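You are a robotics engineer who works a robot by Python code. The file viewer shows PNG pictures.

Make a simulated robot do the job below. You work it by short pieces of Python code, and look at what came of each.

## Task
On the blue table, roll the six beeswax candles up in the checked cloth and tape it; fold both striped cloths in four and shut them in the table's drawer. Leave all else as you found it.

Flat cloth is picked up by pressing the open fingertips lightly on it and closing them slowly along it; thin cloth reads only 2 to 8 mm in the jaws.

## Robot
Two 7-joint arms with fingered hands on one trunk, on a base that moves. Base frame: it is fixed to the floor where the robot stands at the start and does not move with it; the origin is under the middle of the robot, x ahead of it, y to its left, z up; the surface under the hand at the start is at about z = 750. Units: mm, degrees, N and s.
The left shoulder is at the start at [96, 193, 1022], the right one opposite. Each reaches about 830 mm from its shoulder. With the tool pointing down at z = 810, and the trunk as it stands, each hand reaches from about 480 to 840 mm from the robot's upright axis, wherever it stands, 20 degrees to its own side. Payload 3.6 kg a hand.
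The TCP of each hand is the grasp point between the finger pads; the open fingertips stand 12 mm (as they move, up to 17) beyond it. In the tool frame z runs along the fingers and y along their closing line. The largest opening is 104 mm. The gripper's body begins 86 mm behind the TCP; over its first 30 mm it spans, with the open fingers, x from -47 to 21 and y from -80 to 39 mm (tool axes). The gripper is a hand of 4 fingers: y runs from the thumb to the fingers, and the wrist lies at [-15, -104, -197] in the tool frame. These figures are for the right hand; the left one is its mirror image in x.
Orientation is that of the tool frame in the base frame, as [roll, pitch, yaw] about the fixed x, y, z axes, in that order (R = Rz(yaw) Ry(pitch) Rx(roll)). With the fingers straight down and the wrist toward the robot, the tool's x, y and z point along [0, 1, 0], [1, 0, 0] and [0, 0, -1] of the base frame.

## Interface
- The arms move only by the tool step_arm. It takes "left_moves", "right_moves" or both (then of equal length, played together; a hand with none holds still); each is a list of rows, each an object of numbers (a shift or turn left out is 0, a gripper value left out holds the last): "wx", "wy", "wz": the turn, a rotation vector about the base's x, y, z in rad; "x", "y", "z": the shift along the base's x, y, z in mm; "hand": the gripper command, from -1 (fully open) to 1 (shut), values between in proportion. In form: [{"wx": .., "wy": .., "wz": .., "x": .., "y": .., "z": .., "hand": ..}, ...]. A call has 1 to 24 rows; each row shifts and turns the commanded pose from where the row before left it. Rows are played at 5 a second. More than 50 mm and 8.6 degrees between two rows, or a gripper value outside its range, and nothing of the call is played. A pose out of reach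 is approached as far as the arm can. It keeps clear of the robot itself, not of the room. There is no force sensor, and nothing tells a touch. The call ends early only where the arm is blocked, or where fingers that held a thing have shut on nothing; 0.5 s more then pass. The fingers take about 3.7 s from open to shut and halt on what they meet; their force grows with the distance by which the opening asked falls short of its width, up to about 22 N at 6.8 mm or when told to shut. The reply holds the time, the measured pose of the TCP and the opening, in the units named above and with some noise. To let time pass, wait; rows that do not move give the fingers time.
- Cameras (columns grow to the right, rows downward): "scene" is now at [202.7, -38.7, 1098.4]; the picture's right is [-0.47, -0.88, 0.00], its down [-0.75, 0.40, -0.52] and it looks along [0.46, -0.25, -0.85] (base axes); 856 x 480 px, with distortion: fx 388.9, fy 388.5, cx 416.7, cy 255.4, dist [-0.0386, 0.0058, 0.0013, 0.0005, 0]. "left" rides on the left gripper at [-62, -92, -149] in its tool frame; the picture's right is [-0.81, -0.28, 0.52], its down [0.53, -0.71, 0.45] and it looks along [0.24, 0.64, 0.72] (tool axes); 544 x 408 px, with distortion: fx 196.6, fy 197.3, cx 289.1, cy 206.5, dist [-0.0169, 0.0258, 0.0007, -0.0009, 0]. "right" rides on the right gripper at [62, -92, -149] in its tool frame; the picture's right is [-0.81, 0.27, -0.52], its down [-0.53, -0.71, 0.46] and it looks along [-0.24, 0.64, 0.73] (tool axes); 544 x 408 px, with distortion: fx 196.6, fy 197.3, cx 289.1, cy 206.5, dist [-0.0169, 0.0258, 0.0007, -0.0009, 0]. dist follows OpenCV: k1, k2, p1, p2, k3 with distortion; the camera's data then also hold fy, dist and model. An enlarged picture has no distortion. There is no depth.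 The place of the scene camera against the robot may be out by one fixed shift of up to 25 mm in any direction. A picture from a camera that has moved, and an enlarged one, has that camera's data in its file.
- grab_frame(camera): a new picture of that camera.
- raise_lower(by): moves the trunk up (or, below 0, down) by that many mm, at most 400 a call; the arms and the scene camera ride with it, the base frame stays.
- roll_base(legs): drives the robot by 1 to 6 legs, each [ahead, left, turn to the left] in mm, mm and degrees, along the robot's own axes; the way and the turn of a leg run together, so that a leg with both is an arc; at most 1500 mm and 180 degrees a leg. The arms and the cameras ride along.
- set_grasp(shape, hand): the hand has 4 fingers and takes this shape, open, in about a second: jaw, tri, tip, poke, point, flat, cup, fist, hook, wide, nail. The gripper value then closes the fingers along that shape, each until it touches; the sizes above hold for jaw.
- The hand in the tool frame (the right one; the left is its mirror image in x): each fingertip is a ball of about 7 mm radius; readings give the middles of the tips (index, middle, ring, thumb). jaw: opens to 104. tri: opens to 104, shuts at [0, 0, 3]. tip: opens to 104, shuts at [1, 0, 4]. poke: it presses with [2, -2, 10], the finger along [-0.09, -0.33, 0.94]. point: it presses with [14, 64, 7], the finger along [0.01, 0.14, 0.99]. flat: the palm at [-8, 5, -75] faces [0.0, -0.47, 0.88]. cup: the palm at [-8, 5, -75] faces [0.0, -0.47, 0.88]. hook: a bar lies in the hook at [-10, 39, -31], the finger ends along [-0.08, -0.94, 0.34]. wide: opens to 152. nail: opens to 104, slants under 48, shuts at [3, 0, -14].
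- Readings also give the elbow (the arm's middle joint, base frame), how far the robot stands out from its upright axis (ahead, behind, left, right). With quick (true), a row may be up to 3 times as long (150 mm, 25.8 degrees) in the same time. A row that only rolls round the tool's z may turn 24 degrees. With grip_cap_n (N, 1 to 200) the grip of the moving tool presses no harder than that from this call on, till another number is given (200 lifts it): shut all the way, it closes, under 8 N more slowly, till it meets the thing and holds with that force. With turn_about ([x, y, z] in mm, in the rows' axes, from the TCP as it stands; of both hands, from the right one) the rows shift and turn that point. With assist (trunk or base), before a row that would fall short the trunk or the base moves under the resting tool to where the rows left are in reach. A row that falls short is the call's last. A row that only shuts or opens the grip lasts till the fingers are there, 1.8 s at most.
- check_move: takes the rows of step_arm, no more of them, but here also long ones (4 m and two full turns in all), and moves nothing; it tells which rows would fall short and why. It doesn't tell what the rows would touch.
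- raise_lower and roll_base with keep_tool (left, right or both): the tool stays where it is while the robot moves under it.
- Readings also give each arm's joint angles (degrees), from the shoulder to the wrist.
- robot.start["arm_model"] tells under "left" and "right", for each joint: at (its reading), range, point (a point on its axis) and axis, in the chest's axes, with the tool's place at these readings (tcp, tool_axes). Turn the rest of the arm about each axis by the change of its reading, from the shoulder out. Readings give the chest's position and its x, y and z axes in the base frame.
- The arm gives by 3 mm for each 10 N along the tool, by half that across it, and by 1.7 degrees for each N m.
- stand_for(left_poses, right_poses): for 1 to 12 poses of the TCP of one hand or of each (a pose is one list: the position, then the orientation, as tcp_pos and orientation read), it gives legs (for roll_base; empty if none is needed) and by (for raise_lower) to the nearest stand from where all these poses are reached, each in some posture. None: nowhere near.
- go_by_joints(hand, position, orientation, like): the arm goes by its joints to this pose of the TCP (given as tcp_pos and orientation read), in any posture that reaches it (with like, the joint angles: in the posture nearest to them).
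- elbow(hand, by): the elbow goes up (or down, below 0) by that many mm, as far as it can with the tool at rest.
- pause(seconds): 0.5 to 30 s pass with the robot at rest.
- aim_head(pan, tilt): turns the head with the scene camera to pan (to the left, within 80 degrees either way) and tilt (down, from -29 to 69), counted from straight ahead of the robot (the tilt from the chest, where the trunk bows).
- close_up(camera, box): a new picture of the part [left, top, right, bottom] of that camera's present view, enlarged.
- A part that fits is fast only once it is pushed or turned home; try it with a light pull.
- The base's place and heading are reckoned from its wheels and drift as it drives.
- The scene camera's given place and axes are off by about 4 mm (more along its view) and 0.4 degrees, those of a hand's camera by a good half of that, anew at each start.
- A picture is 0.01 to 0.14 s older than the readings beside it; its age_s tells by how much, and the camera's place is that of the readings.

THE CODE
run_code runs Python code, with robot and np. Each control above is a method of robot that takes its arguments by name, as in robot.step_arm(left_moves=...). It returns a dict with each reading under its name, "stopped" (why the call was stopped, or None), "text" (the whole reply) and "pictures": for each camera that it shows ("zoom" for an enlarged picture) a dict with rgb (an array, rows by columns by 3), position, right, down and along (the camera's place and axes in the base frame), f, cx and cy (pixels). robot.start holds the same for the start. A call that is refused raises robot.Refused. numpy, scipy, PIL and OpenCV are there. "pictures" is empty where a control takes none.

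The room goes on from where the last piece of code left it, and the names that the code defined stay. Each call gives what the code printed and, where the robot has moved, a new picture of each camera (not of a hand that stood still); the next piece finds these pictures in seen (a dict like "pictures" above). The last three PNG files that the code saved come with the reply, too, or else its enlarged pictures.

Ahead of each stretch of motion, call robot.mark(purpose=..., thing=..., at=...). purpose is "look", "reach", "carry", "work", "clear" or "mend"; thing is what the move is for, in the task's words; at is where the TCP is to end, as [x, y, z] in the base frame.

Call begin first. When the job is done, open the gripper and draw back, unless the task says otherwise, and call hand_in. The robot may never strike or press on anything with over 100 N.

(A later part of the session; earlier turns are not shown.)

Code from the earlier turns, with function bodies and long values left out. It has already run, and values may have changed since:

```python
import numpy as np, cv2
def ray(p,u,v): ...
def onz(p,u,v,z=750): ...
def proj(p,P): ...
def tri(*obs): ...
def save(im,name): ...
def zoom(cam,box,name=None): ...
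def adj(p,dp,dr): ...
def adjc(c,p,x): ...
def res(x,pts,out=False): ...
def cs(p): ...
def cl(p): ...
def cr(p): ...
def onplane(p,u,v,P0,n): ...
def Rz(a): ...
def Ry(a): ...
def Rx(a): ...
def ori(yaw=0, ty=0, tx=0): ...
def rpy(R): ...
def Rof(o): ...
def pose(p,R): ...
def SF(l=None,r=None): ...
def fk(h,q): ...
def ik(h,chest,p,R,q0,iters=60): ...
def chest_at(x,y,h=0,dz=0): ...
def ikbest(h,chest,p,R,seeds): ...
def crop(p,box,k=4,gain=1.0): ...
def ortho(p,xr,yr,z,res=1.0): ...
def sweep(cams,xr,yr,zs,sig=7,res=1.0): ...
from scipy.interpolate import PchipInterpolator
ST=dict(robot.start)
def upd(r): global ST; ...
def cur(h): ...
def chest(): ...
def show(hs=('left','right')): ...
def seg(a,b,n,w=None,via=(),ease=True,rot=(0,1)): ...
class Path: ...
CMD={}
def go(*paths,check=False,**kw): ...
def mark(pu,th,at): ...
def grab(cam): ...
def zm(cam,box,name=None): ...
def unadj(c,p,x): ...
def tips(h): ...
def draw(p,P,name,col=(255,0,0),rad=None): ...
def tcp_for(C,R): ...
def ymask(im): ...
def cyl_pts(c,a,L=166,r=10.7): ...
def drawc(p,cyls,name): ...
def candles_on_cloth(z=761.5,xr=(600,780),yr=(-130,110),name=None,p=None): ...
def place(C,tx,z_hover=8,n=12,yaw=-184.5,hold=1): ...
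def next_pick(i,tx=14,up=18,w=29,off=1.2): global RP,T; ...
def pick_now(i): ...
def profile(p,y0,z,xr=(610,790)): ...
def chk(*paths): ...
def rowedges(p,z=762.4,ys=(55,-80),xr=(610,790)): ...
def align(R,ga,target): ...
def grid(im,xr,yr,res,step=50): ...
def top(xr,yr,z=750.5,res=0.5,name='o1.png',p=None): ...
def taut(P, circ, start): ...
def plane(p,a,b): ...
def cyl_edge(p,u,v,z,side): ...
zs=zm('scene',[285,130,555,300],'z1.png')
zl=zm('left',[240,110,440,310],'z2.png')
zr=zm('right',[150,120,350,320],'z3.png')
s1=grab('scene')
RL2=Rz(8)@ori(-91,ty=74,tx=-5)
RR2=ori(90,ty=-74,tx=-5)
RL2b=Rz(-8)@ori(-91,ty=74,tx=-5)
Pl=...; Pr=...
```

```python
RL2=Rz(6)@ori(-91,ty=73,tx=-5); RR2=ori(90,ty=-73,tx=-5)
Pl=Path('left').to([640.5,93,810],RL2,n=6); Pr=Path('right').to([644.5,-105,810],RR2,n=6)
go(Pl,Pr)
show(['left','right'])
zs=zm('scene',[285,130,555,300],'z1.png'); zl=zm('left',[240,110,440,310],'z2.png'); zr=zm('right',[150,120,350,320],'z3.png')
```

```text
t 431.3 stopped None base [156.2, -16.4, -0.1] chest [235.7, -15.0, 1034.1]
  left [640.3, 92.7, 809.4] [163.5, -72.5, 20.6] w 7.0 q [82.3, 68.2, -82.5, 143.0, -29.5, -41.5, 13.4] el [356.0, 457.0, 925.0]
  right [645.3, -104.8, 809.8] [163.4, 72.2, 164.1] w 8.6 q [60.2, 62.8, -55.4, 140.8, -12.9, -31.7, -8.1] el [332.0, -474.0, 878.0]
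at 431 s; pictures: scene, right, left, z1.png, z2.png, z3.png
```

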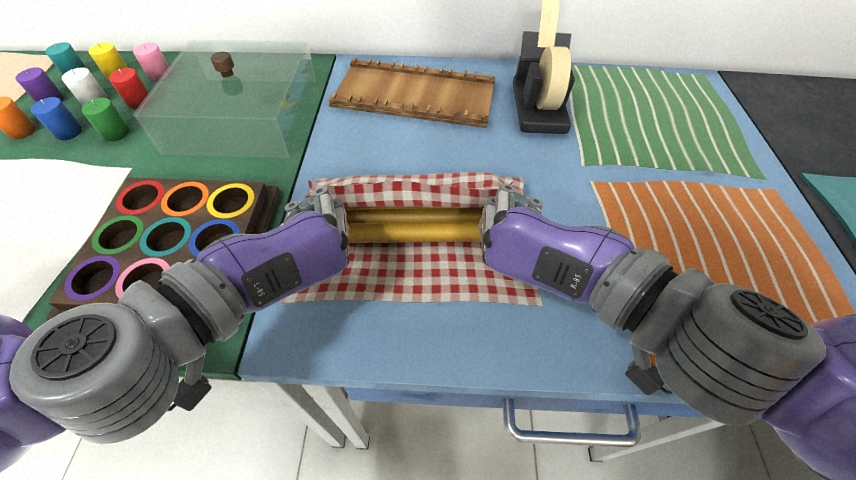

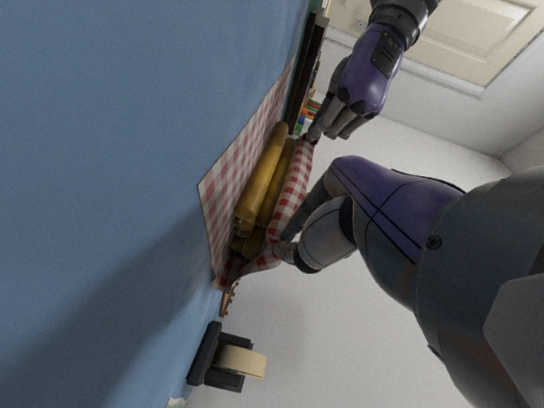

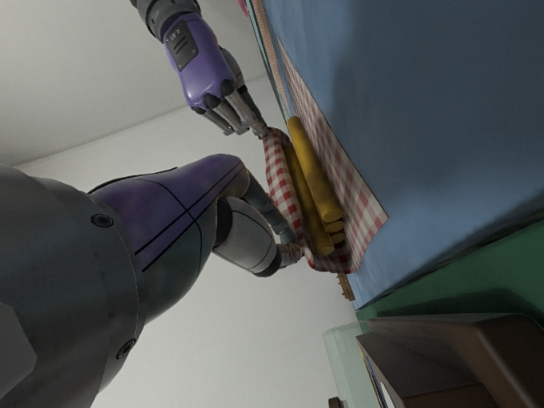

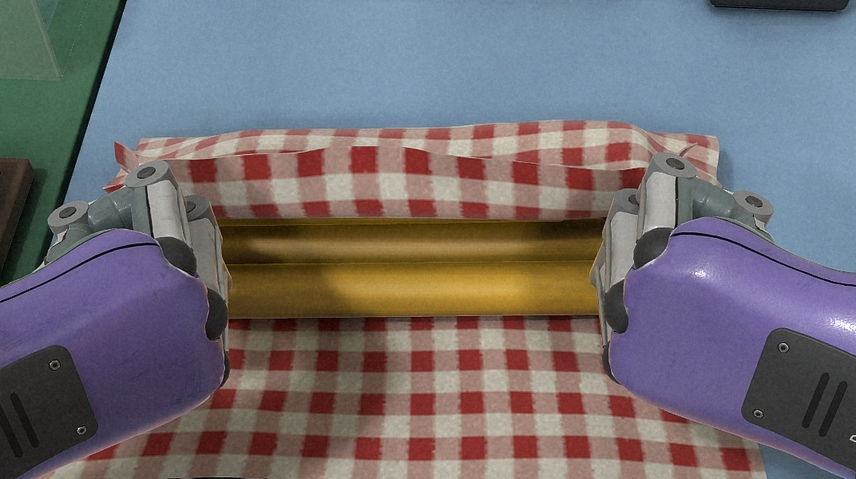

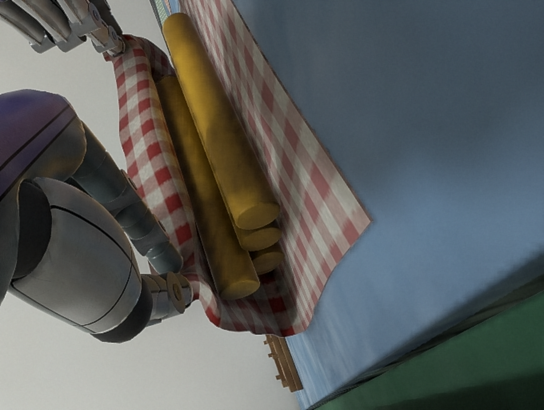

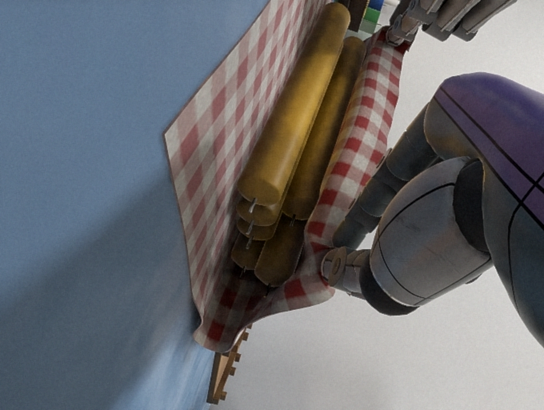

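```python
for n,(u,v) in {'hem':(364,146),'nose':(375,219)}.items():
    for z in (790,800,810,820,830):
        P=onz(zs,u,v,z); print(n,P.round(1),proj(zl,P)[0].round(),proj(zr,P)[0].round())
P=[onz(zs,364,146,z) for z in (800,810,820,830)]+[onz(zs,375,219,z) for z in (790,800)]
draw(zl,P,'z1.png',col=(0,255,0)); draw(zr,P,'z2.png',col=(0,255,0))
```

```text
hem [695.  13. 790.] [189. 189.] [337. 138.]
hem [685.   12.4 800. ] [171. 185.] [353. 134.]
hem [675.   11.7 810. ] [153. 181.] [370. 129.]
hem [665.1  11.  820. ] [133. 176.] [388. 125.]
hem [655.1  10.3 830. ] [111. 171.] [407. 120.]
nose [655.4   7.5 790. ] [174. 146.] [349. 103.]
nose [646.6   7.  800. ] [154. 141.] [367.  99.]
nose [637.9   6.5 810. ] [133. 137.] [387.  94.]
nose [629.1   6.  820. ] [111. 132.] [407.  89.]
nose [620.4   5.5 830. ] [ 87. 126.] [428.  84.]
at 431 s; pictures: z1.png, z2.png
```

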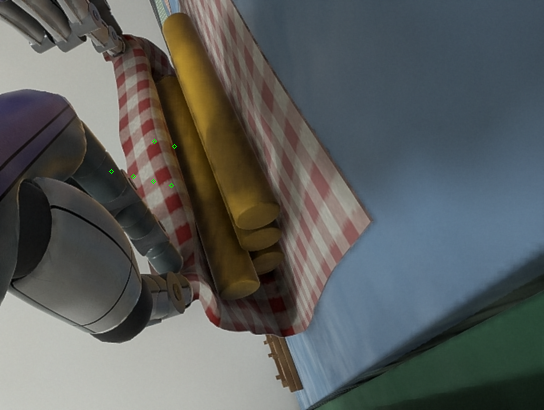

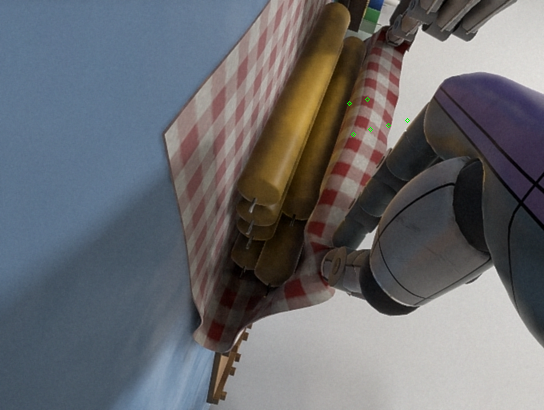

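```python
Pl=Path('left').to([643,99,810],n=3).hold(1,w=7).hold(1,w=13).to([630,99,804],n=3,w=16).to([612,99,806],n=2,w=26).to([590,96,825],Rz(3)@ori(-91,ty=55,tx=-5),n=4,w=30)
Pr=Path('right').to([647,-111,810],n=3).hold(1,w=7).hold(1,w=13).to([634,-111,804],n=3,w=16).to([616,-111,806],n=2,w=26).to([592,-108,825],ori(90,ty=-55,tx=-5),n=4,w=30)
t=chk(Pl,Pr)
```

```text
left hand would fall short: row 9, 10, 11, 12, 13, 14 (row 9: joint 4 at its end (1 is at the shoulder); short by 9.0 mm and 0.0 degrees; the last pose is in reach with the trunk moved by 100.0 mm; with assist the robot looks for a place from which the rows are in reach)
right hand would fall short: row 10, 11, 12, 13, 14 (row 10: joint 4 at its end (1 is at the shoulder); short by 7.0 mm and 0.0 degrees; the last pose is in reach with the trunk moved by 100.0 mm; with assist the robot looks for a place from which the rows are in reach)
left fingertips at the last pose, as now bent (base frame): [[593.0, 88.0, 823.0], [549.0, 101.0, 864.0], [552.0, 105.0, 882.0], [592.0, 104.0, 823.0]]
right fingertips at the last pose, as now bent (base frame): [[593.0, -101.0, 822.0], [549.0, -114.0, 864.0], [553.0, -117.0, 882.0], [593.0, -116.0, 822.0]]
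at 431 s; pictures: scene
```

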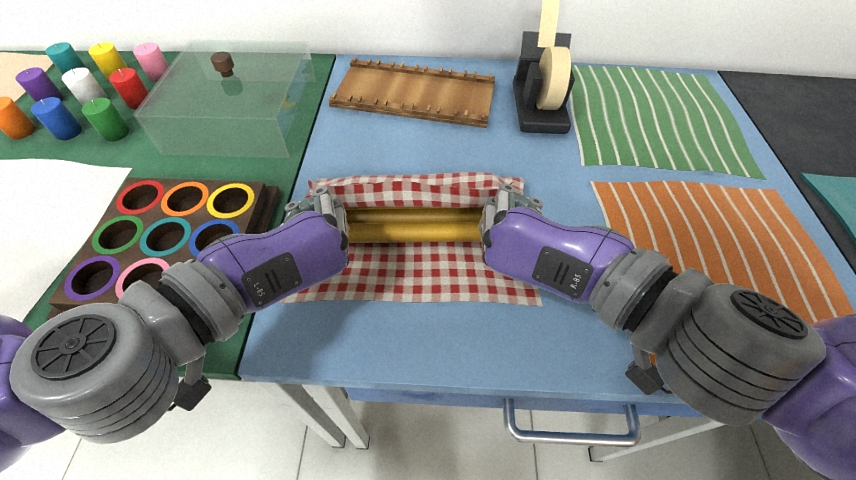

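```python
Pl=Path('left').to([643,99,810],n=3).hold(1,w=7).to([642,99,805],n=2,w=14).hold(1,w=15)
Pr=Path('right').to([647,-111,810],n=3).hold(1,w=7).to([646,-111,805],n=2,w=14).hold(1,w=15)
if 'every row' in chk(Pl,Pr):
    go(Pl,Pr)
    zs0=zm('scene',[285,130,555,300],'z3.png')
    mark('clear','checked cloth',[586,-111,805])
    upd(robot.roll_base(legs=[[-60,0,0]])); CMD['left']=cur('left'); CMD['right']=cur('right')
show(['left','right'])
zs=zm('scene',[295,110,535,260],'z1.png'); zl=zm('left',[240,110,440,310],'z2.png')
```

```text
every row is in reach
left fingertips at the last pose, as now bent (base frame): [[646.0, 91.0, 804.0], [591.0, 100.0, 829.0], [588.0, 104.0, 847.0], [644.0, 107.0, 804.0]]
right fingertips at the last pose, as now bent (base frame): [[648.0, -104.0, 803.0], [593.0, -116.0, 829.0], [591.0, -118.0, 847.0], [647.0, -119.0, 803.0]]
t 434.5 stopped None base [97.7, -15.1, 0.0] chest [177.3, -14.8, 1034.1]
  left [584.3, 99.9, 805.7] [163.5, -72.5, 20.6] w 15.6 q [81.4, 69.4, -81.9, 142.0, -31.0, -39.6, 15.0] el [293.0, 460.0, 928.0]
  right [587.1, -110.9, 805.2] [163.5, 72.1, 164.2] w 14.8 q [58.5, 63.8, -54.2, 140.2, -14.4, -30.0, -6.8] el [268.0, -477.0, 881.0]
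at 434 s; pictures: scene, right, left, z3.png, z1.png, z2.png
```

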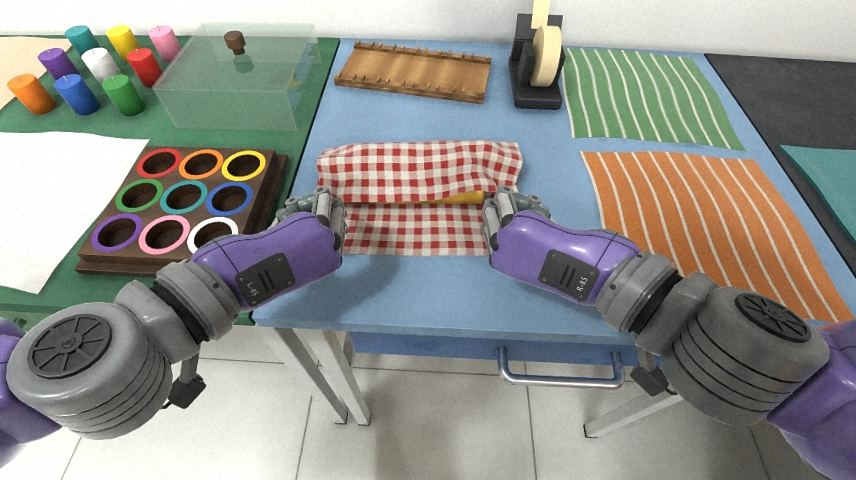

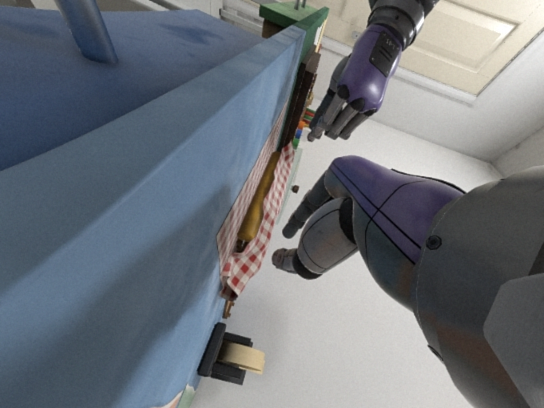

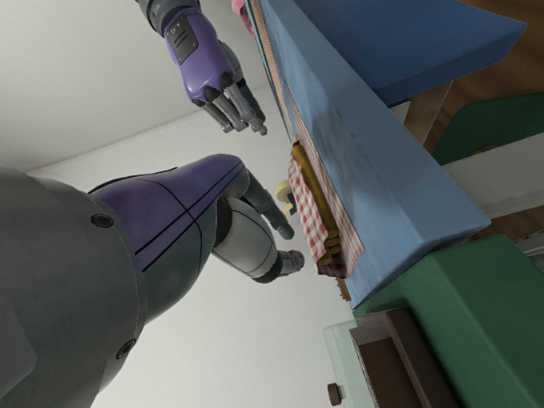

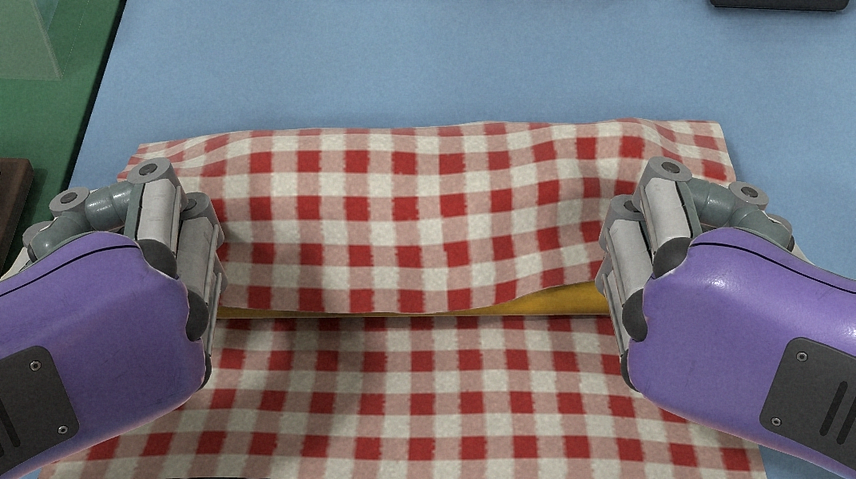

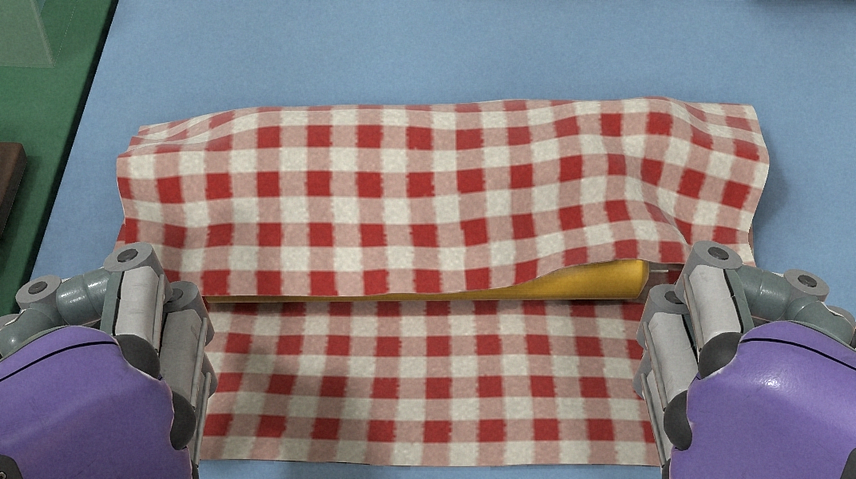

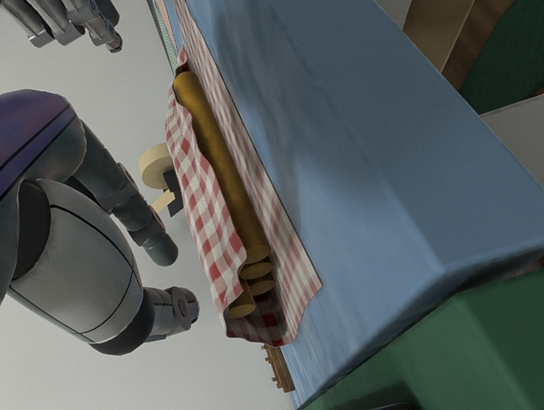

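```python
print([onz(zs,u,v,751.8).round(1) for u,v in ((220,460),(430,464),(640,466))])
RL=ori(-91,ty=48,tx=-1.5); RR=ori(90,ty=-48,tx=-1.5)
Pl=Path('left').to([568,101,778],RL,n=7,w=30,via=[[574,100,797]]).to([568,101,765],n=3)
Pr=Path('right').to([564,-111,778],RR,n=7,w=30,via=[[573,-111,797]]).to([564,-111,765],n=3)
if 'every row' in chk(Pl,Pr):
    mark('reach','checked cloth',[564,-111,761]); go(Pl,Pr)
show(['left','right']); print(tips('left').round(1)); print(tips('right').round(1))
zs=zm('scene',[280,120,560,300],'z1.png'); zl=zm('left',[250,170,380,310],'z2.png'); zr=zm('right',[215,170,345,310],'z3.png')
```

```text
[array([560.9,  66.3, 751.8]), array([559.6,  -8.4, 751.8]), array([559.2, -82.9, 751.8])]
every row is in reach
left fingertips at the last pose, as now bent (base frame): [[570.0, 87.0, 762.0], [539.0, 105.0, 802.0], [544.0, 110.0, 820.0], [571.0, 116.0, 762.0]]
right fingertips at the last pose, as now bent (base frame): [[567.0, -97.0, 763.0], [535.0, -116.0, 804.0], [540.0, -119.0, 820.0], [566.0, -126.0, 762.0]]
t 436.7 stopped None base [97.4, -15.1, 0.0] chest [177.3, -14.8, 1034.1]
  left [567.8, 100.9, 764.5] [177.9, -47.8, 0.6] w 30.0 q [103.1, 71.4, -92.5, 138.3, 24.7, -29.4, -10.6] el [309.0, 464.0, 970.0]
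  right [563.9, -110.9, 765.1] [177.9, 48.0, 178.4] w 29.6 q [79.2, 65.7, -66.6, 139.9, 28.8, -39.1, -20.0] el [305.0, -481.0, 917.0]
[[570.5  78.8 762.6]
 [538.5 104.6 801.6]
 [543.7 109.5 819.8]
 [570.4 123.2 762.1]]
[[ 566.   -89.3  762.6]
 [ 535.6 -115.4  802.9]
 [ 539.6 -118.8  820.1]
 [ 566.7 -133.2  762.7]]
at 437 s; pictures: scene, right, left, z1.png, z2.png, z3.png
```

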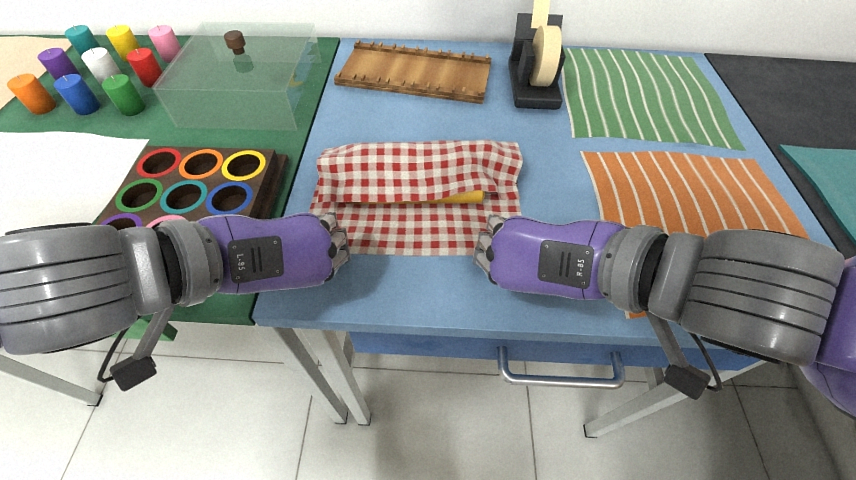

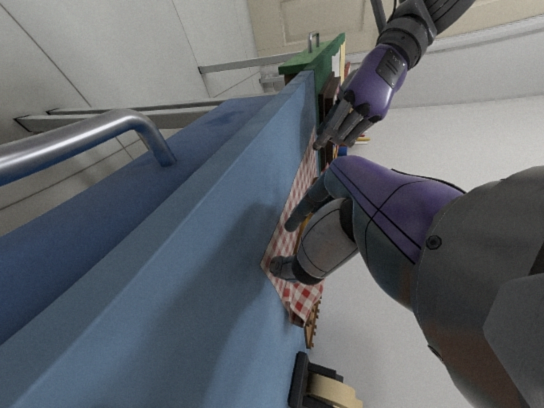

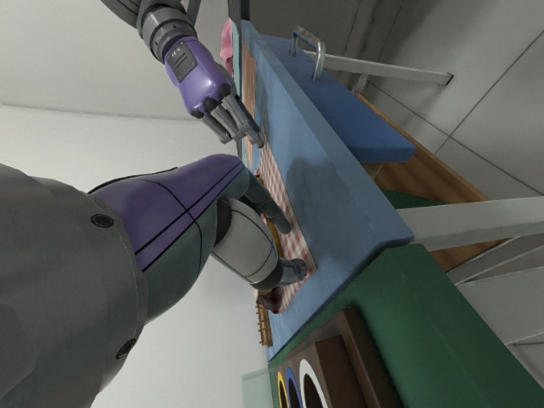

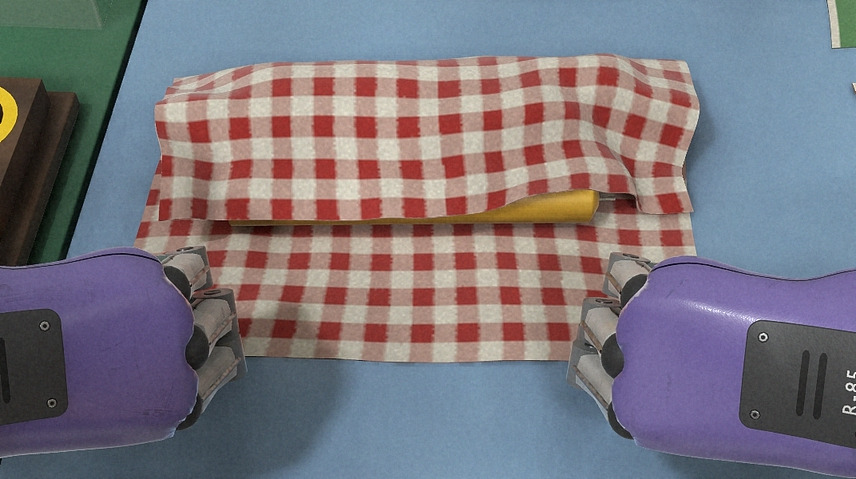

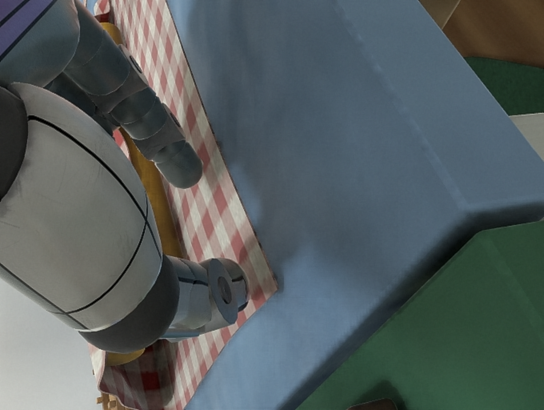

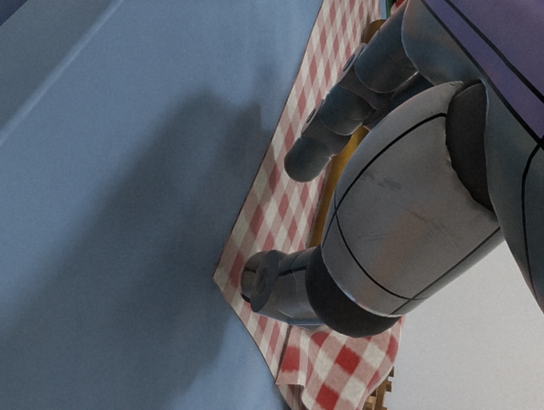

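```python
import inspect
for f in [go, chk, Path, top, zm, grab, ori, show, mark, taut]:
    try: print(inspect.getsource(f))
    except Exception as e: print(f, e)
show(['left','right'])
p=grab('scene'); save(p['rgb'],'a.png')
pl=grab('left'); pr=grab('right')
save(np.hstack([pl['rgb'],pr['rgb']]),'b.png')
```

```text
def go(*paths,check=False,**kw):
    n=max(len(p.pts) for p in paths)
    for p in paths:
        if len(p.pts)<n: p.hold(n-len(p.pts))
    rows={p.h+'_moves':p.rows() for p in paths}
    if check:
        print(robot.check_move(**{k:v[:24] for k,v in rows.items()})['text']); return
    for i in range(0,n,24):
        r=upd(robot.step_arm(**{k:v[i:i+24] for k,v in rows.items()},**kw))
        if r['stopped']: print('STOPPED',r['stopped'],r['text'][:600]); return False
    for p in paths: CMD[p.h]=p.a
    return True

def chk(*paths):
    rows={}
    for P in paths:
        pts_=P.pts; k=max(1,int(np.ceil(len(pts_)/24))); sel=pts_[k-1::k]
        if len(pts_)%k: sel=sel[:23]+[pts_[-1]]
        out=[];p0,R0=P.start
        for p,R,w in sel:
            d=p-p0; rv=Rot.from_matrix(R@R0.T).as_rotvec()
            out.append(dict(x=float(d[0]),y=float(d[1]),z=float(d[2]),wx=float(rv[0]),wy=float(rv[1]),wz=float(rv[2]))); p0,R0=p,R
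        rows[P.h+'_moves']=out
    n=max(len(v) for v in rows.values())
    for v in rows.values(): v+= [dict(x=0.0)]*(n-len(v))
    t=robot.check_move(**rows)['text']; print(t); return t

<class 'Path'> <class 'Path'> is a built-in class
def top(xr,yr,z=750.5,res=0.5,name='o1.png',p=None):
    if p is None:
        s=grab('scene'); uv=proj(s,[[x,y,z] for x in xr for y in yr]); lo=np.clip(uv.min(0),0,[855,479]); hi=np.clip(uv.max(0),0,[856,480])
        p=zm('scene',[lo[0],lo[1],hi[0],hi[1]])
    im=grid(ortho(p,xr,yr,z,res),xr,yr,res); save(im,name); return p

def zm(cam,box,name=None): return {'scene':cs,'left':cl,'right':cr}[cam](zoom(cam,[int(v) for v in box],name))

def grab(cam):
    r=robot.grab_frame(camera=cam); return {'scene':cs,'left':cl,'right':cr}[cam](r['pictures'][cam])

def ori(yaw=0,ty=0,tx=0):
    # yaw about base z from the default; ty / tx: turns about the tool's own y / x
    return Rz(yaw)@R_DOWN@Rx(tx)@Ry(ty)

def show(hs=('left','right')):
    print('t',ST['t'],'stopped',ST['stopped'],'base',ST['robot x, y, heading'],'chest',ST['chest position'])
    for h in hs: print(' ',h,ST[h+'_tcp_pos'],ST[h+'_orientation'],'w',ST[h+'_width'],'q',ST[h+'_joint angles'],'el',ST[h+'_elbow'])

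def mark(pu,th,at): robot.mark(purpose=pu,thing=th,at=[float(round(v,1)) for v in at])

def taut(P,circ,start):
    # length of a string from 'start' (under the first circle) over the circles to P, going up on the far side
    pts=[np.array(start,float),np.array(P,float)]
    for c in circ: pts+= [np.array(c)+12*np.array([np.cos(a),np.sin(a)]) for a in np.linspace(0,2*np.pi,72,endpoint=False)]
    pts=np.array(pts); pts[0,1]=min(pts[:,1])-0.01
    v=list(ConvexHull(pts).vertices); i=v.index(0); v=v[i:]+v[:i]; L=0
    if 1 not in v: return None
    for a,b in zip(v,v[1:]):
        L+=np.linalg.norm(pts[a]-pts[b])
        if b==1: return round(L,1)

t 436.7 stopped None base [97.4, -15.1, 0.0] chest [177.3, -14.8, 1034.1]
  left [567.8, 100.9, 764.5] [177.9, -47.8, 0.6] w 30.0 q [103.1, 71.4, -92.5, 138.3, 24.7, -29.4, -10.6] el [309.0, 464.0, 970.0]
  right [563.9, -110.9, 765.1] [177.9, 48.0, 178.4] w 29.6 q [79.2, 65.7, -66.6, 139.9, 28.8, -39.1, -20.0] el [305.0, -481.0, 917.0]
at 437 s; pictures: a.png, b.png
```

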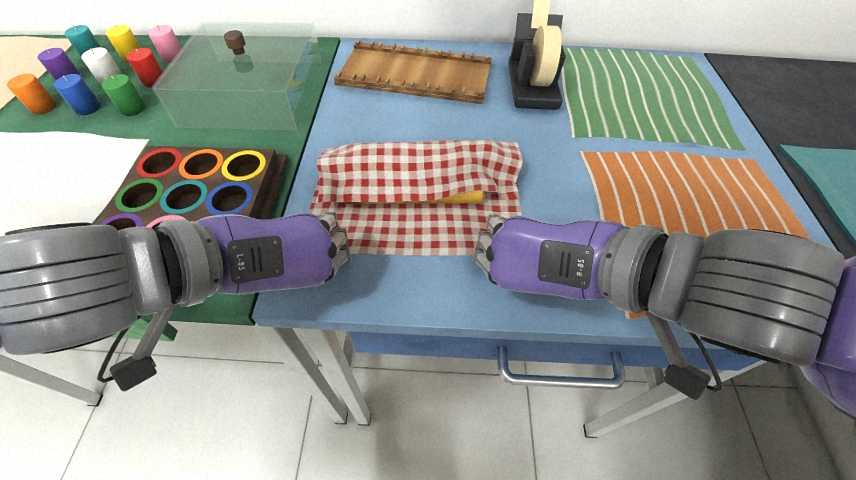

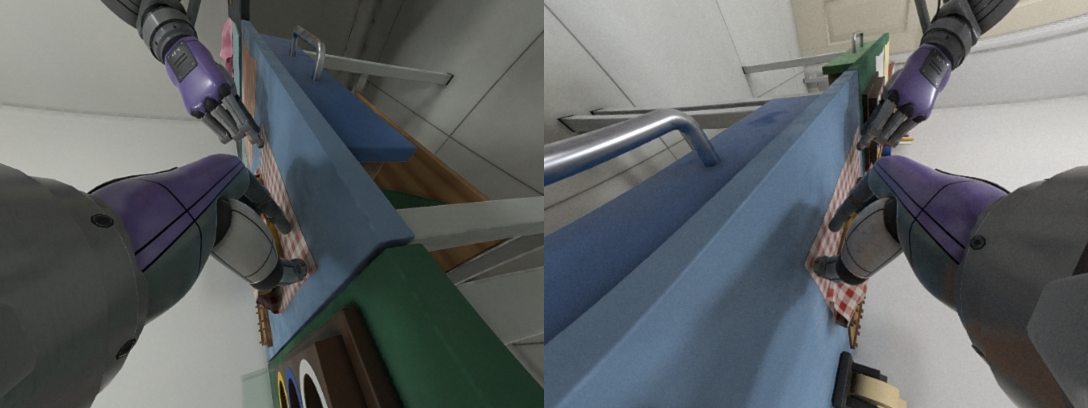

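```python
import inspect
print([n for n in dir(Path) if not n.startswith('_')])
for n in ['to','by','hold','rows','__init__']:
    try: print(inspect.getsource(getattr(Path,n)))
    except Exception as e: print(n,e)
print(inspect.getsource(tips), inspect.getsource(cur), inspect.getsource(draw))
p=zm('scene',[290,120,550,280],'a.png')
pl=zm('left',[220,150,360,330]); pr=zm('right',[220,150,360,330])
print(pl['rgb'].shape)
save(np.hstack([pl['rgb'],pr['rgb']]),'b.png')
print(tips('left'),tips('right'))
```

```text
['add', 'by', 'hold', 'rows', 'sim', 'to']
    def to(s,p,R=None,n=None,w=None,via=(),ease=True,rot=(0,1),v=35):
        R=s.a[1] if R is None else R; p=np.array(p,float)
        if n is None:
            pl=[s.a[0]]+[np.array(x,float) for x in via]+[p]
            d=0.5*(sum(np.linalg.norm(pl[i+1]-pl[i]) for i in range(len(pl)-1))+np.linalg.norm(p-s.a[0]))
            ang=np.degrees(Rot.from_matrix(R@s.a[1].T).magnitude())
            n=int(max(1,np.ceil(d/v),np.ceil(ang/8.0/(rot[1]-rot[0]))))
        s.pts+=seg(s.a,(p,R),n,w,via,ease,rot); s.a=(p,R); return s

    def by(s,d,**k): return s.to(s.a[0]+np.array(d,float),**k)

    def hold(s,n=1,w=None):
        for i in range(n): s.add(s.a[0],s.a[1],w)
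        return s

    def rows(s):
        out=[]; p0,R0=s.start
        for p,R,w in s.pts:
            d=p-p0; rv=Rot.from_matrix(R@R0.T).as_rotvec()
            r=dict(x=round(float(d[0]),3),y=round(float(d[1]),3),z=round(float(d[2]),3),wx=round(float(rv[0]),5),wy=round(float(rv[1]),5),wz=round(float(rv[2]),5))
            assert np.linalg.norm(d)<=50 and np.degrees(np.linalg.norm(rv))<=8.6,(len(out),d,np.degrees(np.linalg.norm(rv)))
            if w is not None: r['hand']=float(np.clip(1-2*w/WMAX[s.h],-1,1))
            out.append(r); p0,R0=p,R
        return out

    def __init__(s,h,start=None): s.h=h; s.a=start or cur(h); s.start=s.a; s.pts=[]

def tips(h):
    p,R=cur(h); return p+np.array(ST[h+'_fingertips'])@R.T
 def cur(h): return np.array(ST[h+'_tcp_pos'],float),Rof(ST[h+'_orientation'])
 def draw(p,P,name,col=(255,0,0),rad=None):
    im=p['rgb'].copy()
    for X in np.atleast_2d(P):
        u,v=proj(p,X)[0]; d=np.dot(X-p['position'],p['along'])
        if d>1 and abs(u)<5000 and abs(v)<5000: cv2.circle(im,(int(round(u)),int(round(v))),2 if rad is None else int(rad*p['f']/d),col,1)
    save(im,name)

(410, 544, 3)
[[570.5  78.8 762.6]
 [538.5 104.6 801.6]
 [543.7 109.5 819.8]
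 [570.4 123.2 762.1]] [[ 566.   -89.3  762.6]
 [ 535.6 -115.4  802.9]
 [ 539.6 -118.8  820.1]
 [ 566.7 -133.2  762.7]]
at 437 s; pictures: a.png, b.png
```

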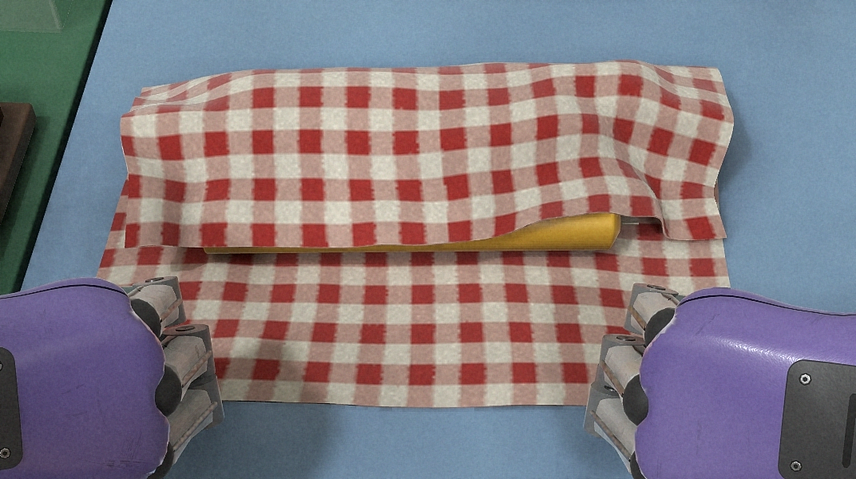

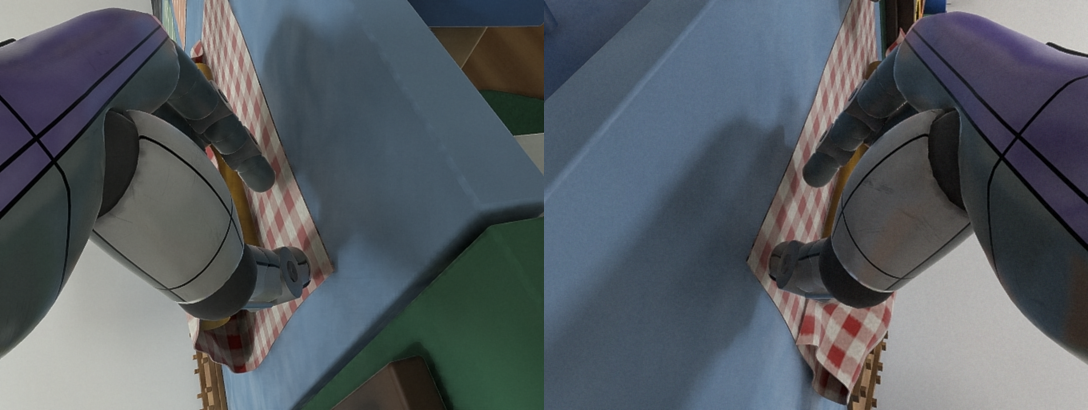

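```python
print('L corner',onz(pl,333,272,751.8),' hem',onz(pl,293,170,751.8),onz(pl,262,85,751.8),'side',onz(pl,290,320,751.8))
print('R corner',onz(pr,204,262,751.8),' hem',onz(pr,246,160,751.8),onz(pr,272,85,751.8),'side',onz(pr,240,320,751.8))
print('scene hem',[onz(p,u,v,751.8) for u,v in [(226,401),(420,407),(580,405)]])
print('scene sides',[onz(p,u,v,751.8) for u,v in [(98,272),(730,285)]])
print(CMD)
```

```text
L corner [559.2 132.8 751.8]  hem [560.3  85.2 751.8] [558.9  30.8 751.8] side [624.  122.8 751.8]
R corner [ 552.5 -141.3  751.8]  hem [555.6 -90.4 751.8] [553.  -42.9 751.8] side [ 612.4 -138.6  751.8]
scene hem [array([561. ,  63.1, 751.8]), array([558.7, -10.3, 751.8]), array([559.9, -70.8, 751.8])]
scene sides [array([624.6, 121.7, 751.8]), array([ 619.4, -136.4,  751.8])]
{'left': (array([568., 101., 765.]), array([[ 0.7, -0. ,  0.7],
       [ 0. , -1. , -0. ],
       [ 0.7,  0. , -0.7]])), 'right': (array([ 564., -111.,  765.]), array([[-0.7,  0. ,  0.7],
       [ 0. ,  1. ,  0. ],
       [-0.7,  0. , -0.7]]))}
at 437 s; pictures: none, as the robot has not moved
```

```python
RL=ori(-91,48,-1.5); RR=ori(90,-48,-1.5)
mark('reach','checked cloth',[569.5,98,759.6])
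L=Path('left',CMD['left']).to([569.3,101,759.6],RL,n=2).hold(1)
R=Path('right',CMD['right']).to([566.3,-111,759.6],RR,n=2).hold(1)
for w in (24,19,14,9,4,0):
    L.add(L.a[0]+[0,-0.6,0],RL,w); R.add(R.a[0]+[0,0.6,0],RR,w)
    print(L.a[0])
```

```text
[569.3 100.4 759.6]
[569.3  99.8 759.6]
[569.3  99.2 759.6]
[569.3  98.6 759.6]
[569.3  98.  759.6]
[569.3  97.4 759.6]
at 437 s; pictures: none, as the robot has not moved
```

```python
L.hold(2,0); R.hold(2,0)
go(L,R,grip_cap_n=10); show()
print(tips('left'),tips('right'))
pl=zm('left',[220,150,360,330]); pr=zm('right',[220,150,360,330])
save(np.hstack([pl['rgb'],pr['rgb']]),'b.png')
p=zm('scene',[290,120,550,280],'a.png')
```

```text
STOPPED stopped in row 9 (right hand): the held thing left the tool; the commanded pose is now the measured one t: 442.1
left_tcp_pos: [568.3, 97.6, 760.9]
left_orientation: [177.9, -47.9, 0.6]
left_width: 0.0
left_shape: tip
left_fingertips: [[-1.7, 2.6, 4.2], [8.5, -1.9, -58.1], [24.9, -4.5, -66.0], [3.2, -5.2, 3.7]]
left_joint angles: [102.1, 70.5, -92.0, 138.0, 23.4, -29.9, -9.9]
left_elbow: [312.0, 462.0, 966.0]
right_tcp_pos: [566.5, -106.3, 764.6]
right_orientation: [177.4, 48.6, 178.1]
right_width: 0.0
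right_shape: tip
right_fingertips: [[5.6, 4.1, 4.8], [-7.6, -3.3, -58.0], [-24.7, -6.6, -64.8], [-0.9, -3.3, 4.4]]
right_joint angles: [78.6, 64.6, -66.3, 139.4, 27.5, -39.2, -19.7]
right_elbow: [
t 442.1 stopped stopped in row 9 (right hand): the held thing left the tool; the commanded pose is now the measured one base [97.4, -15.1, 0.0] chest [177.2, -14.8, 1034.0]
  left [568.3, 97.6, 760.9] [177.9, -47.9, 0.6] w 0.0 q [102.1, 70.5, -92.0, 138.0, 23.4, -29.9, -9.9] el [312.0, 462.0, 966.0]
  right [566.5, -106.3, 764.6] [177.4, 48.6, 178.1] w 0.0 q [78.6, 64.6, -66.3, 139.4, 27.5, -39.2, -19.7] el [308.0, -478.0, 912.0]
[[570.2  94.9 756.9]
 [530.9 101.2 806.1]
 [536.1 104.2 823.5]
 [573.3 102.7 760.7]] [[ 566.4 -102.   757.4]
 [ 528.  -111.   808.5]
 [ 534.2 -114.8  825.7]
 [ 570.4 -109.5  762.3]]
at 444 s; pictures: scene, right, left, b.png, a.png
```

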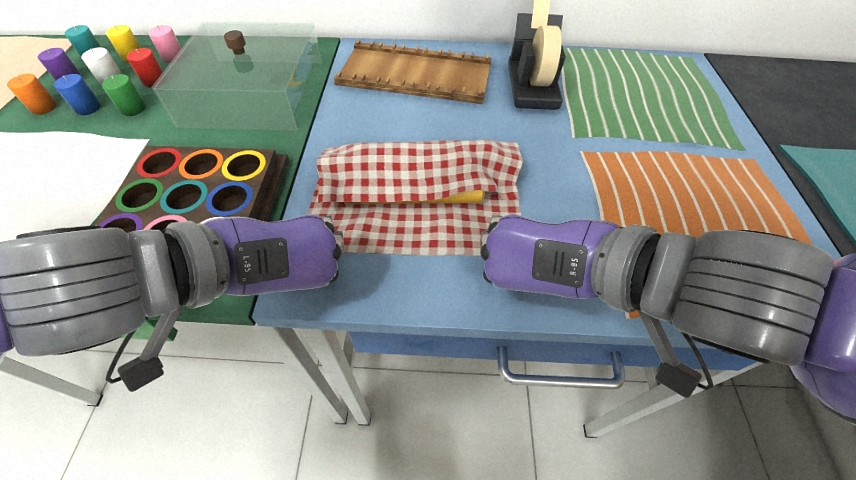

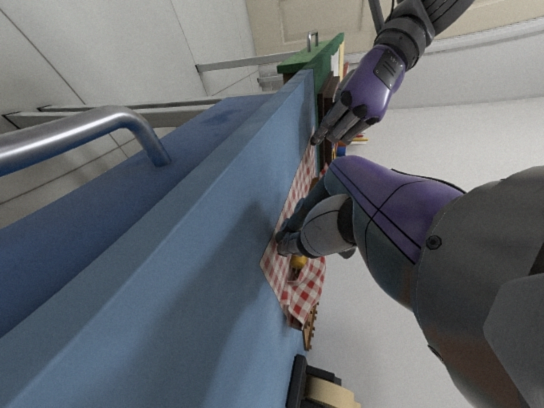

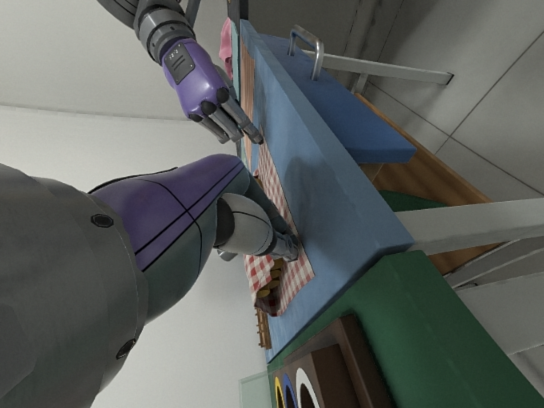

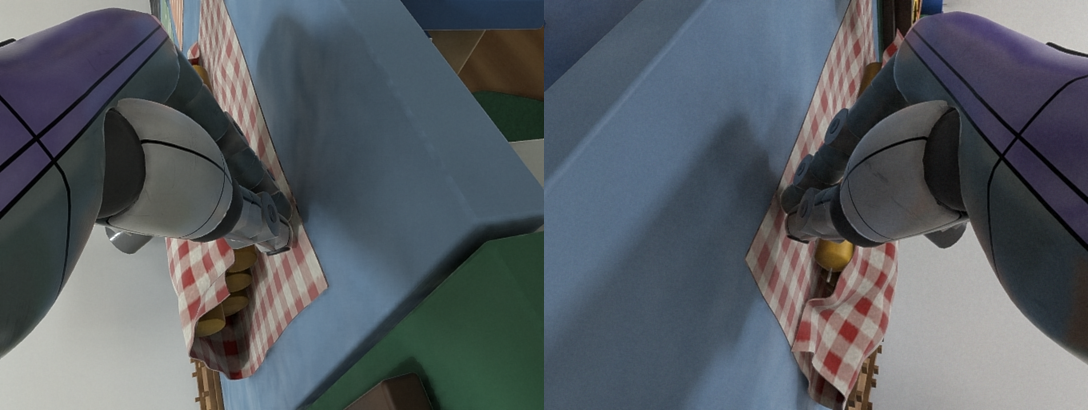

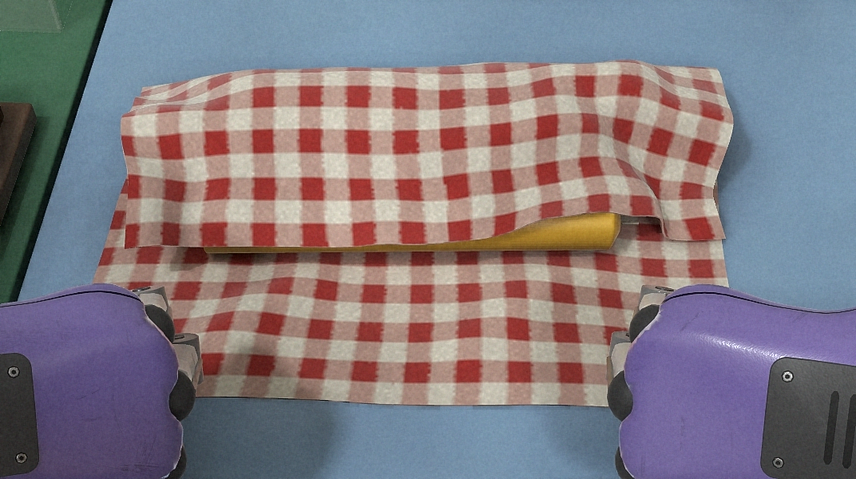

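```python
CMD['left']=cur('left'); CMD['right']=cur('right')
am=robot.start['arm_model']
import json
print(json.dumps(am['left'],default=lambda o:np.array(o).tolist())[:2500])
print([k for k in ST.keys()])
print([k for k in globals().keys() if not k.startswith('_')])
```

```text
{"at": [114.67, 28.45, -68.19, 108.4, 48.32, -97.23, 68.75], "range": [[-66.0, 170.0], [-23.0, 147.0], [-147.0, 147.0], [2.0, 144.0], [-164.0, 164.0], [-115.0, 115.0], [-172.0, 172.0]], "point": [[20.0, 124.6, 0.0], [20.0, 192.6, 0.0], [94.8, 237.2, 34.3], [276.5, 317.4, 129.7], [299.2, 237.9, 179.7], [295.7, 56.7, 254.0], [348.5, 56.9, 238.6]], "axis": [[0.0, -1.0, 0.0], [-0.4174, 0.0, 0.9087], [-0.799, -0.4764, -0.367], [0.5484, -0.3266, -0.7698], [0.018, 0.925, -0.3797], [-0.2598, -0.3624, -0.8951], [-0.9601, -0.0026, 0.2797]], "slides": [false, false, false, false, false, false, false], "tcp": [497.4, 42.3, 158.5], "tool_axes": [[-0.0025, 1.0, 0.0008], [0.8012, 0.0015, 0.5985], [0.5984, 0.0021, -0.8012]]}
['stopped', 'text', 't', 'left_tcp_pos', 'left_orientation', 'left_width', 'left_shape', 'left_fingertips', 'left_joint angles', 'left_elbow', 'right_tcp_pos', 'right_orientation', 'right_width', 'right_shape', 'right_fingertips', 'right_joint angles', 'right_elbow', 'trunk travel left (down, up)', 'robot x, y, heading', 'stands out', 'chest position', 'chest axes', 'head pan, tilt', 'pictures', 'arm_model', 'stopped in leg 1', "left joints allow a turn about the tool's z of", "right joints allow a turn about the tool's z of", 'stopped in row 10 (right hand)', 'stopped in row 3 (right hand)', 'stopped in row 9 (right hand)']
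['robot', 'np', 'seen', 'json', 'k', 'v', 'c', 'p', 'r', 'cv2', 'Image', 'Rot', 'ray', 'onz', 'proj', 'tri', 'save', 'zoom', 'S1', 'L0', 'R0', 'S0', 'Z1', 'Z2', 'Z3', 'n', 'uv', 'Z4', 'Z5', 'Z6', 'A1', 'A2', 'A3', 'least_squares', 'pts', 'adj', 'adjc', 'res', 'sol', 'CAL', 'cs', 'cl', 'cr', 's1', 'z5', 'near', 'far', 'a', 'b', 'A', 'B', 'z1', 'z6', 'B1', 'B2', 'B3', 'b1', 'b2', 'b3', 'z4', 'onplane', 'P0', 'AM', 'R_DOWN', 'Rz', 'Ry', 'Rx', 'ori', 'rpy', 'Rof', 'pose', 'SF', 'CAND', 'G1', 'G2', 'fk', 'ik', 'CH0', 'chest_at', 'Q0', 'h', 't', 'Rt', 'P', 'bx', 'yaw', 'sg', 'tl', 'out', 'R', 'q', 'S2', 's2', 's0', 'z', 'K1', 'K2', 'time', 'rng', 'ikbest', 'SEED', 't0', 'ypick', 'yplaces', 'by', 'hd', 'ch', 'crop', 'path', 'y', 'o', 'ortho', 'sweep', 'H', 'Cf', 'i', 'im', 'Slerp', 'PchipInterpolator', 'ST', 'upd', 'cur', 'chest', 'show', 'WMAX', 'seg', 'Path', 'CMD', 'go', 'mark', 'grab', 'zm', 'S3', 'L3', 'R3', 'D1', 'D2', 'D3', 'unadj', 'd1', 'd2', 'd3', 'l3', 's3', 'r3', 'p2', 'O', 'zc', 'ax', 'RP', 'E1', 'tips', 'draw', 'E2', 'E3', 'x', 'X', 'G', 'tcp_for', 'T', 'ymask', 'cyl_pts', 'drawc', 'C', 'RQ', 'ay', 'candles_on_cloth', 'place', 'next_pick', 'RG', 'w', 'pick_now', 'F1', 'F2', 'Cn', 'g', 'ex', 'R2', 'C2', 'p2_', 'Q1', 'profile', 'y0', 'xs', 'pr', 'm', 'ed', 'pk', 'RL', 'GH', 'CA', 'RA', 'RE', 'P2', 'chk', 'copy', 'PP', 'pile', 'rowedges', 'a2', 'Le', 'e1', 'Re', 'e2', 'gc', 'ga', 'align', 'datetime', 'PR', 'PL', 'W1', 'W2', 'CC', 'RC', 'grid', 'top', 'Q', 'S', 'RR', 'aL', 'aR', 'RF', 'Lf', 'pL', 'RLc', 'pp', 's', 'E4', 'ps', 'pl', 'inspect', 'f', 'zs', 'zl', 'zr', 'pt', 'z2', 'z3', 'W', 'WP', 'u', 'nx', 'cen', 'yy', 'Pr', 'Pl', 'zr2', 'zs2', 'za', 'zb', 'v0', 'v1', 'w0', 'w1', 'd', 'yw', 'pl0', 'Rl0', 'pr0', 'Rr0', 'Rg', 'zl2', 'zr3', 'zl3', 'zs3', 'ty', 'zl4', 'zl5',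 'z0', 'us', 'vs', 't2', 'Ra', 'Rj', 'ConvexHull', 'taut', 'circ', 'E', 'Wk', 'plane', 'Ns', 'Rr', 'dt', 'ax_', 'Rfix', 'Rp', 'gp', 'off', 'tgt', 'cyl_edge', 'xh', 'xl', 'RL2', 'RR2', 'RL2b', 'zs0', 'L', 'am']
at 444 s; pictures: none, as the robot has not moved
```

```python
ch0=chest()
def chs(bx,dz=0): return (ch0[0]+np.array([bx-97.4,0,dz]),ch0[1])
qL=ST['left_joint angles']; qR=ST['right_joint angles']
def follow(h,ch,poses,q0):
    q=np.array(q0,float); out=[]
    for p,R in poses:
        q,e,P=ik(h,ch,p,R,q,60); out.append((e,q.copy(),P[3]))
    return out
for bx in (97,130,160,190,220,250):
  for dz in (0,80):
    s=''
    for h,q0,yaw,sg,yy in (('left',qL,-91,1,98),('right',qR,90,-1,-108)):
        ok0=[l for l in (0,10,20,30,40) if follow(h,chs(bx,dz),[([569,yy,760],ori(yaw,sg*l,-1.5))],q0)[0][0]<1]
        poses=[([569+80*min(1,(20-l)/60),yy,760+46*min(1,(20-l)/40)],ori(yaw,sg*l,-1.5)) for l in range(20,-91,-5)]
        o=follow(h,chs(bx,dz),poses,q0)
        okl=[20-5*i for i,x in enumerate(o) if x[0]<1]
        s+=f' | {h} start {ok0} end {min(okl) if okl else None}'
    print(bx,dz,s)
```

```text
97 0  | left start [0, 10, 20, 30, 40] end -40 | right start [0, 10, 20, 30, 40] end -40
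97 80  | left start [0, 10, 20, 30, 40] end -35 | right start [0, 10, 20, 30, 40] end -35
130 0  | left start [0, 10, 20, 30, 40] end -50 | right start [0, 10, 20, 30, 40] end -50
130 80  | left start [0, 10, 20, 30, 40] end -45 | right start [0, 10, 20, 30, 40] end -45
160 0  | left start [0, 10, 20] end -60 | right start [0, 10, 20] end -60
160 80  | left start [0, 10, 20, 30, 40] end -55 | right start [0, 10, 20, 30, 40] end -55
190 0  | left start [0, 10] end -70 | right start [0, 10] end -70
190 80  | left start [0, 10, 20, 30, 40] end -65 | right start [0, 10, 20, 30] end -65
220 0  | left start [0] end -80 | right start [0] end -85
220 80  | left start [0, 10, 20] end -75 | right start [0, 10, 20] end -75
250 0  | left start [0] end -90 | right start [] end -90
250 80  | left start [0, 10] end -80 | right start [0, 10] end -85
at 444 s; pictures: none, as the robot has not moved
```

```python
s=grab('scene')
print('knob',onz(s,235,38,835),'roll top',onz(s,547,28,850))
def wrapR(h,f,l0=12,l1=66,yw=20):
    sg=1 if h=='left' else -1; yaw=-91 if h=='left' else 90
    return Rz(sg*yw*np.clip((f-0.35)/0.65,0,1))@ori(yaw,sg*(l0-(l0+l1)*f),-1.5)
arc=np.array([[569,760],[573,777],[588,796],[613,809],[638,811],[653,807.]])
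sa=np.r_[0,np.cumsum(np.linalg.norm(np.diff(arc,axis=0),axis=1))]; sa/=sa[-1]
fa=PchipInterpolator(sa,arc)
for bx in (150,165,180):
    for h,q0,yy in (('left',qL,98),('right',qR,-108)):
        poses=[([fa(f)[0],yy,fa(f)[1]],wrapR(h,f)) for f in np.linspace(0,1,13)]
        o=follow(h,chs(bx),poses,q0)
        p,R=poses[-1]; wr=np.array(p)+R@np.array([15 if h=='left' else -15,-104,-197])
        print(bx,h,[round(x[0],1) for x in o],o[0][1].round(),o[-1][1].round(),'el',o[-1][2].round(),'wrist',wr.round())
```

```text
knob [878.3 252.2 835. ] roll top [ 878.2 -190.2  850. ]
150 left [np.float64(0.0), np.float64(0.0), np.float64(0.0), np.float64(0.0), np.float64(0.0), np.float64(0.0), np.float64(0.0), np.float64(0.0), np.float64(0.0), np.float64(0.0), np.float64(0.0), np.float64(0.0), np.float64(0.0)] [ 123.   66. -101.  130.   91.  -41.  -36.] [114.  30. -96.  46. 159. -98. -37.] el [522. 309. 954.] wrist [795. 259. 871.]
150 right [np.float64(0.0), np.float64(0.0), np.float64(0.0), np.float64(0.0), np.float64(0.0), np.float64(0.0), np.float64(0.0), np.float64(0.0), np.float64(0.0), np.float64(0.0), np.float64(0.0), np.float64(0.0), np.float64(0.0)] [ 96.  62. -70. 130.  82. -54. -30.] [103.  29. -70.  49. 139. -99. -27.] el [ 513. -333.  917.] wrist [ 792. -271.  871.]
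165 left [np.float64(0.0), np.float64(0.0), np.float64(0.0), np.float64(0.0), np.float64(0.0), np.float64(0.0), np.float64(0.0), np.float64(0.0), np.float64(0.0), np.float64(0.0), np.float64(0.0), np.float64(0.0), np.float64(0.0)] [ 123.   68. -101.  133.   88.  -41.  -34.] [114.  34. -96.  54. 159. -94. -36.] el [527. 329. 956.] wrist [795. 259. 871.]
165 right [np.float64(0.0), np.float64(0.0), np.float64(0.0), np.float64(0.0), np.float64(0.0), np.float64(0.0), np.float64(0.0), np.float64(0.0), np.float64(0.0), np.float64(0.0), np.float64(0.0), np.float64(0.0), np.float64(0.0)] [ 95.  63. -70. 134.  80. -54. -28.] [101.  32. -69.  57. 140. -96. -25.] el [ 517. -351.  912.] wrist [ 792. -271.  871.]
180 left [np.float64(0.3), np.float64(0.0), np.float64(0.0), np.float64(0.0), np.float64(0.0), np.float64(0.0), np.float64(0.0), np.float64(0.0), np.float64(0.0), np.float64(0.0), np.float64(0.0), np.float64(0.0), np.float64(0.0)] [ 122.   69. -100.  136.   86.  -41.  -31.] [113.  38. -96.  61. 158. -91. -35.] el [533. 346. 958.] wrist [795. 259. 871.]
180 right [np.float64(0.0), np.float64(0.0), np.float64(0.0), np.float64(0.0), np.float64(0.0), np.float64(0.0), np.float64(0.0), np.float64(0.0), np.float64(0.0), np.float64(0.0), np.float64(0.0), np.float64(0.0), np.float64(0.0)] [ 94.  64. -70. 137.  78. -53. -26.] [100.  36. -69.  63. 140. -93. -23.] el [ 521. -367.  909.] wrist [ 792. -271.  871.]
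at 446 s; pictures: none, as the robot has not moved
```

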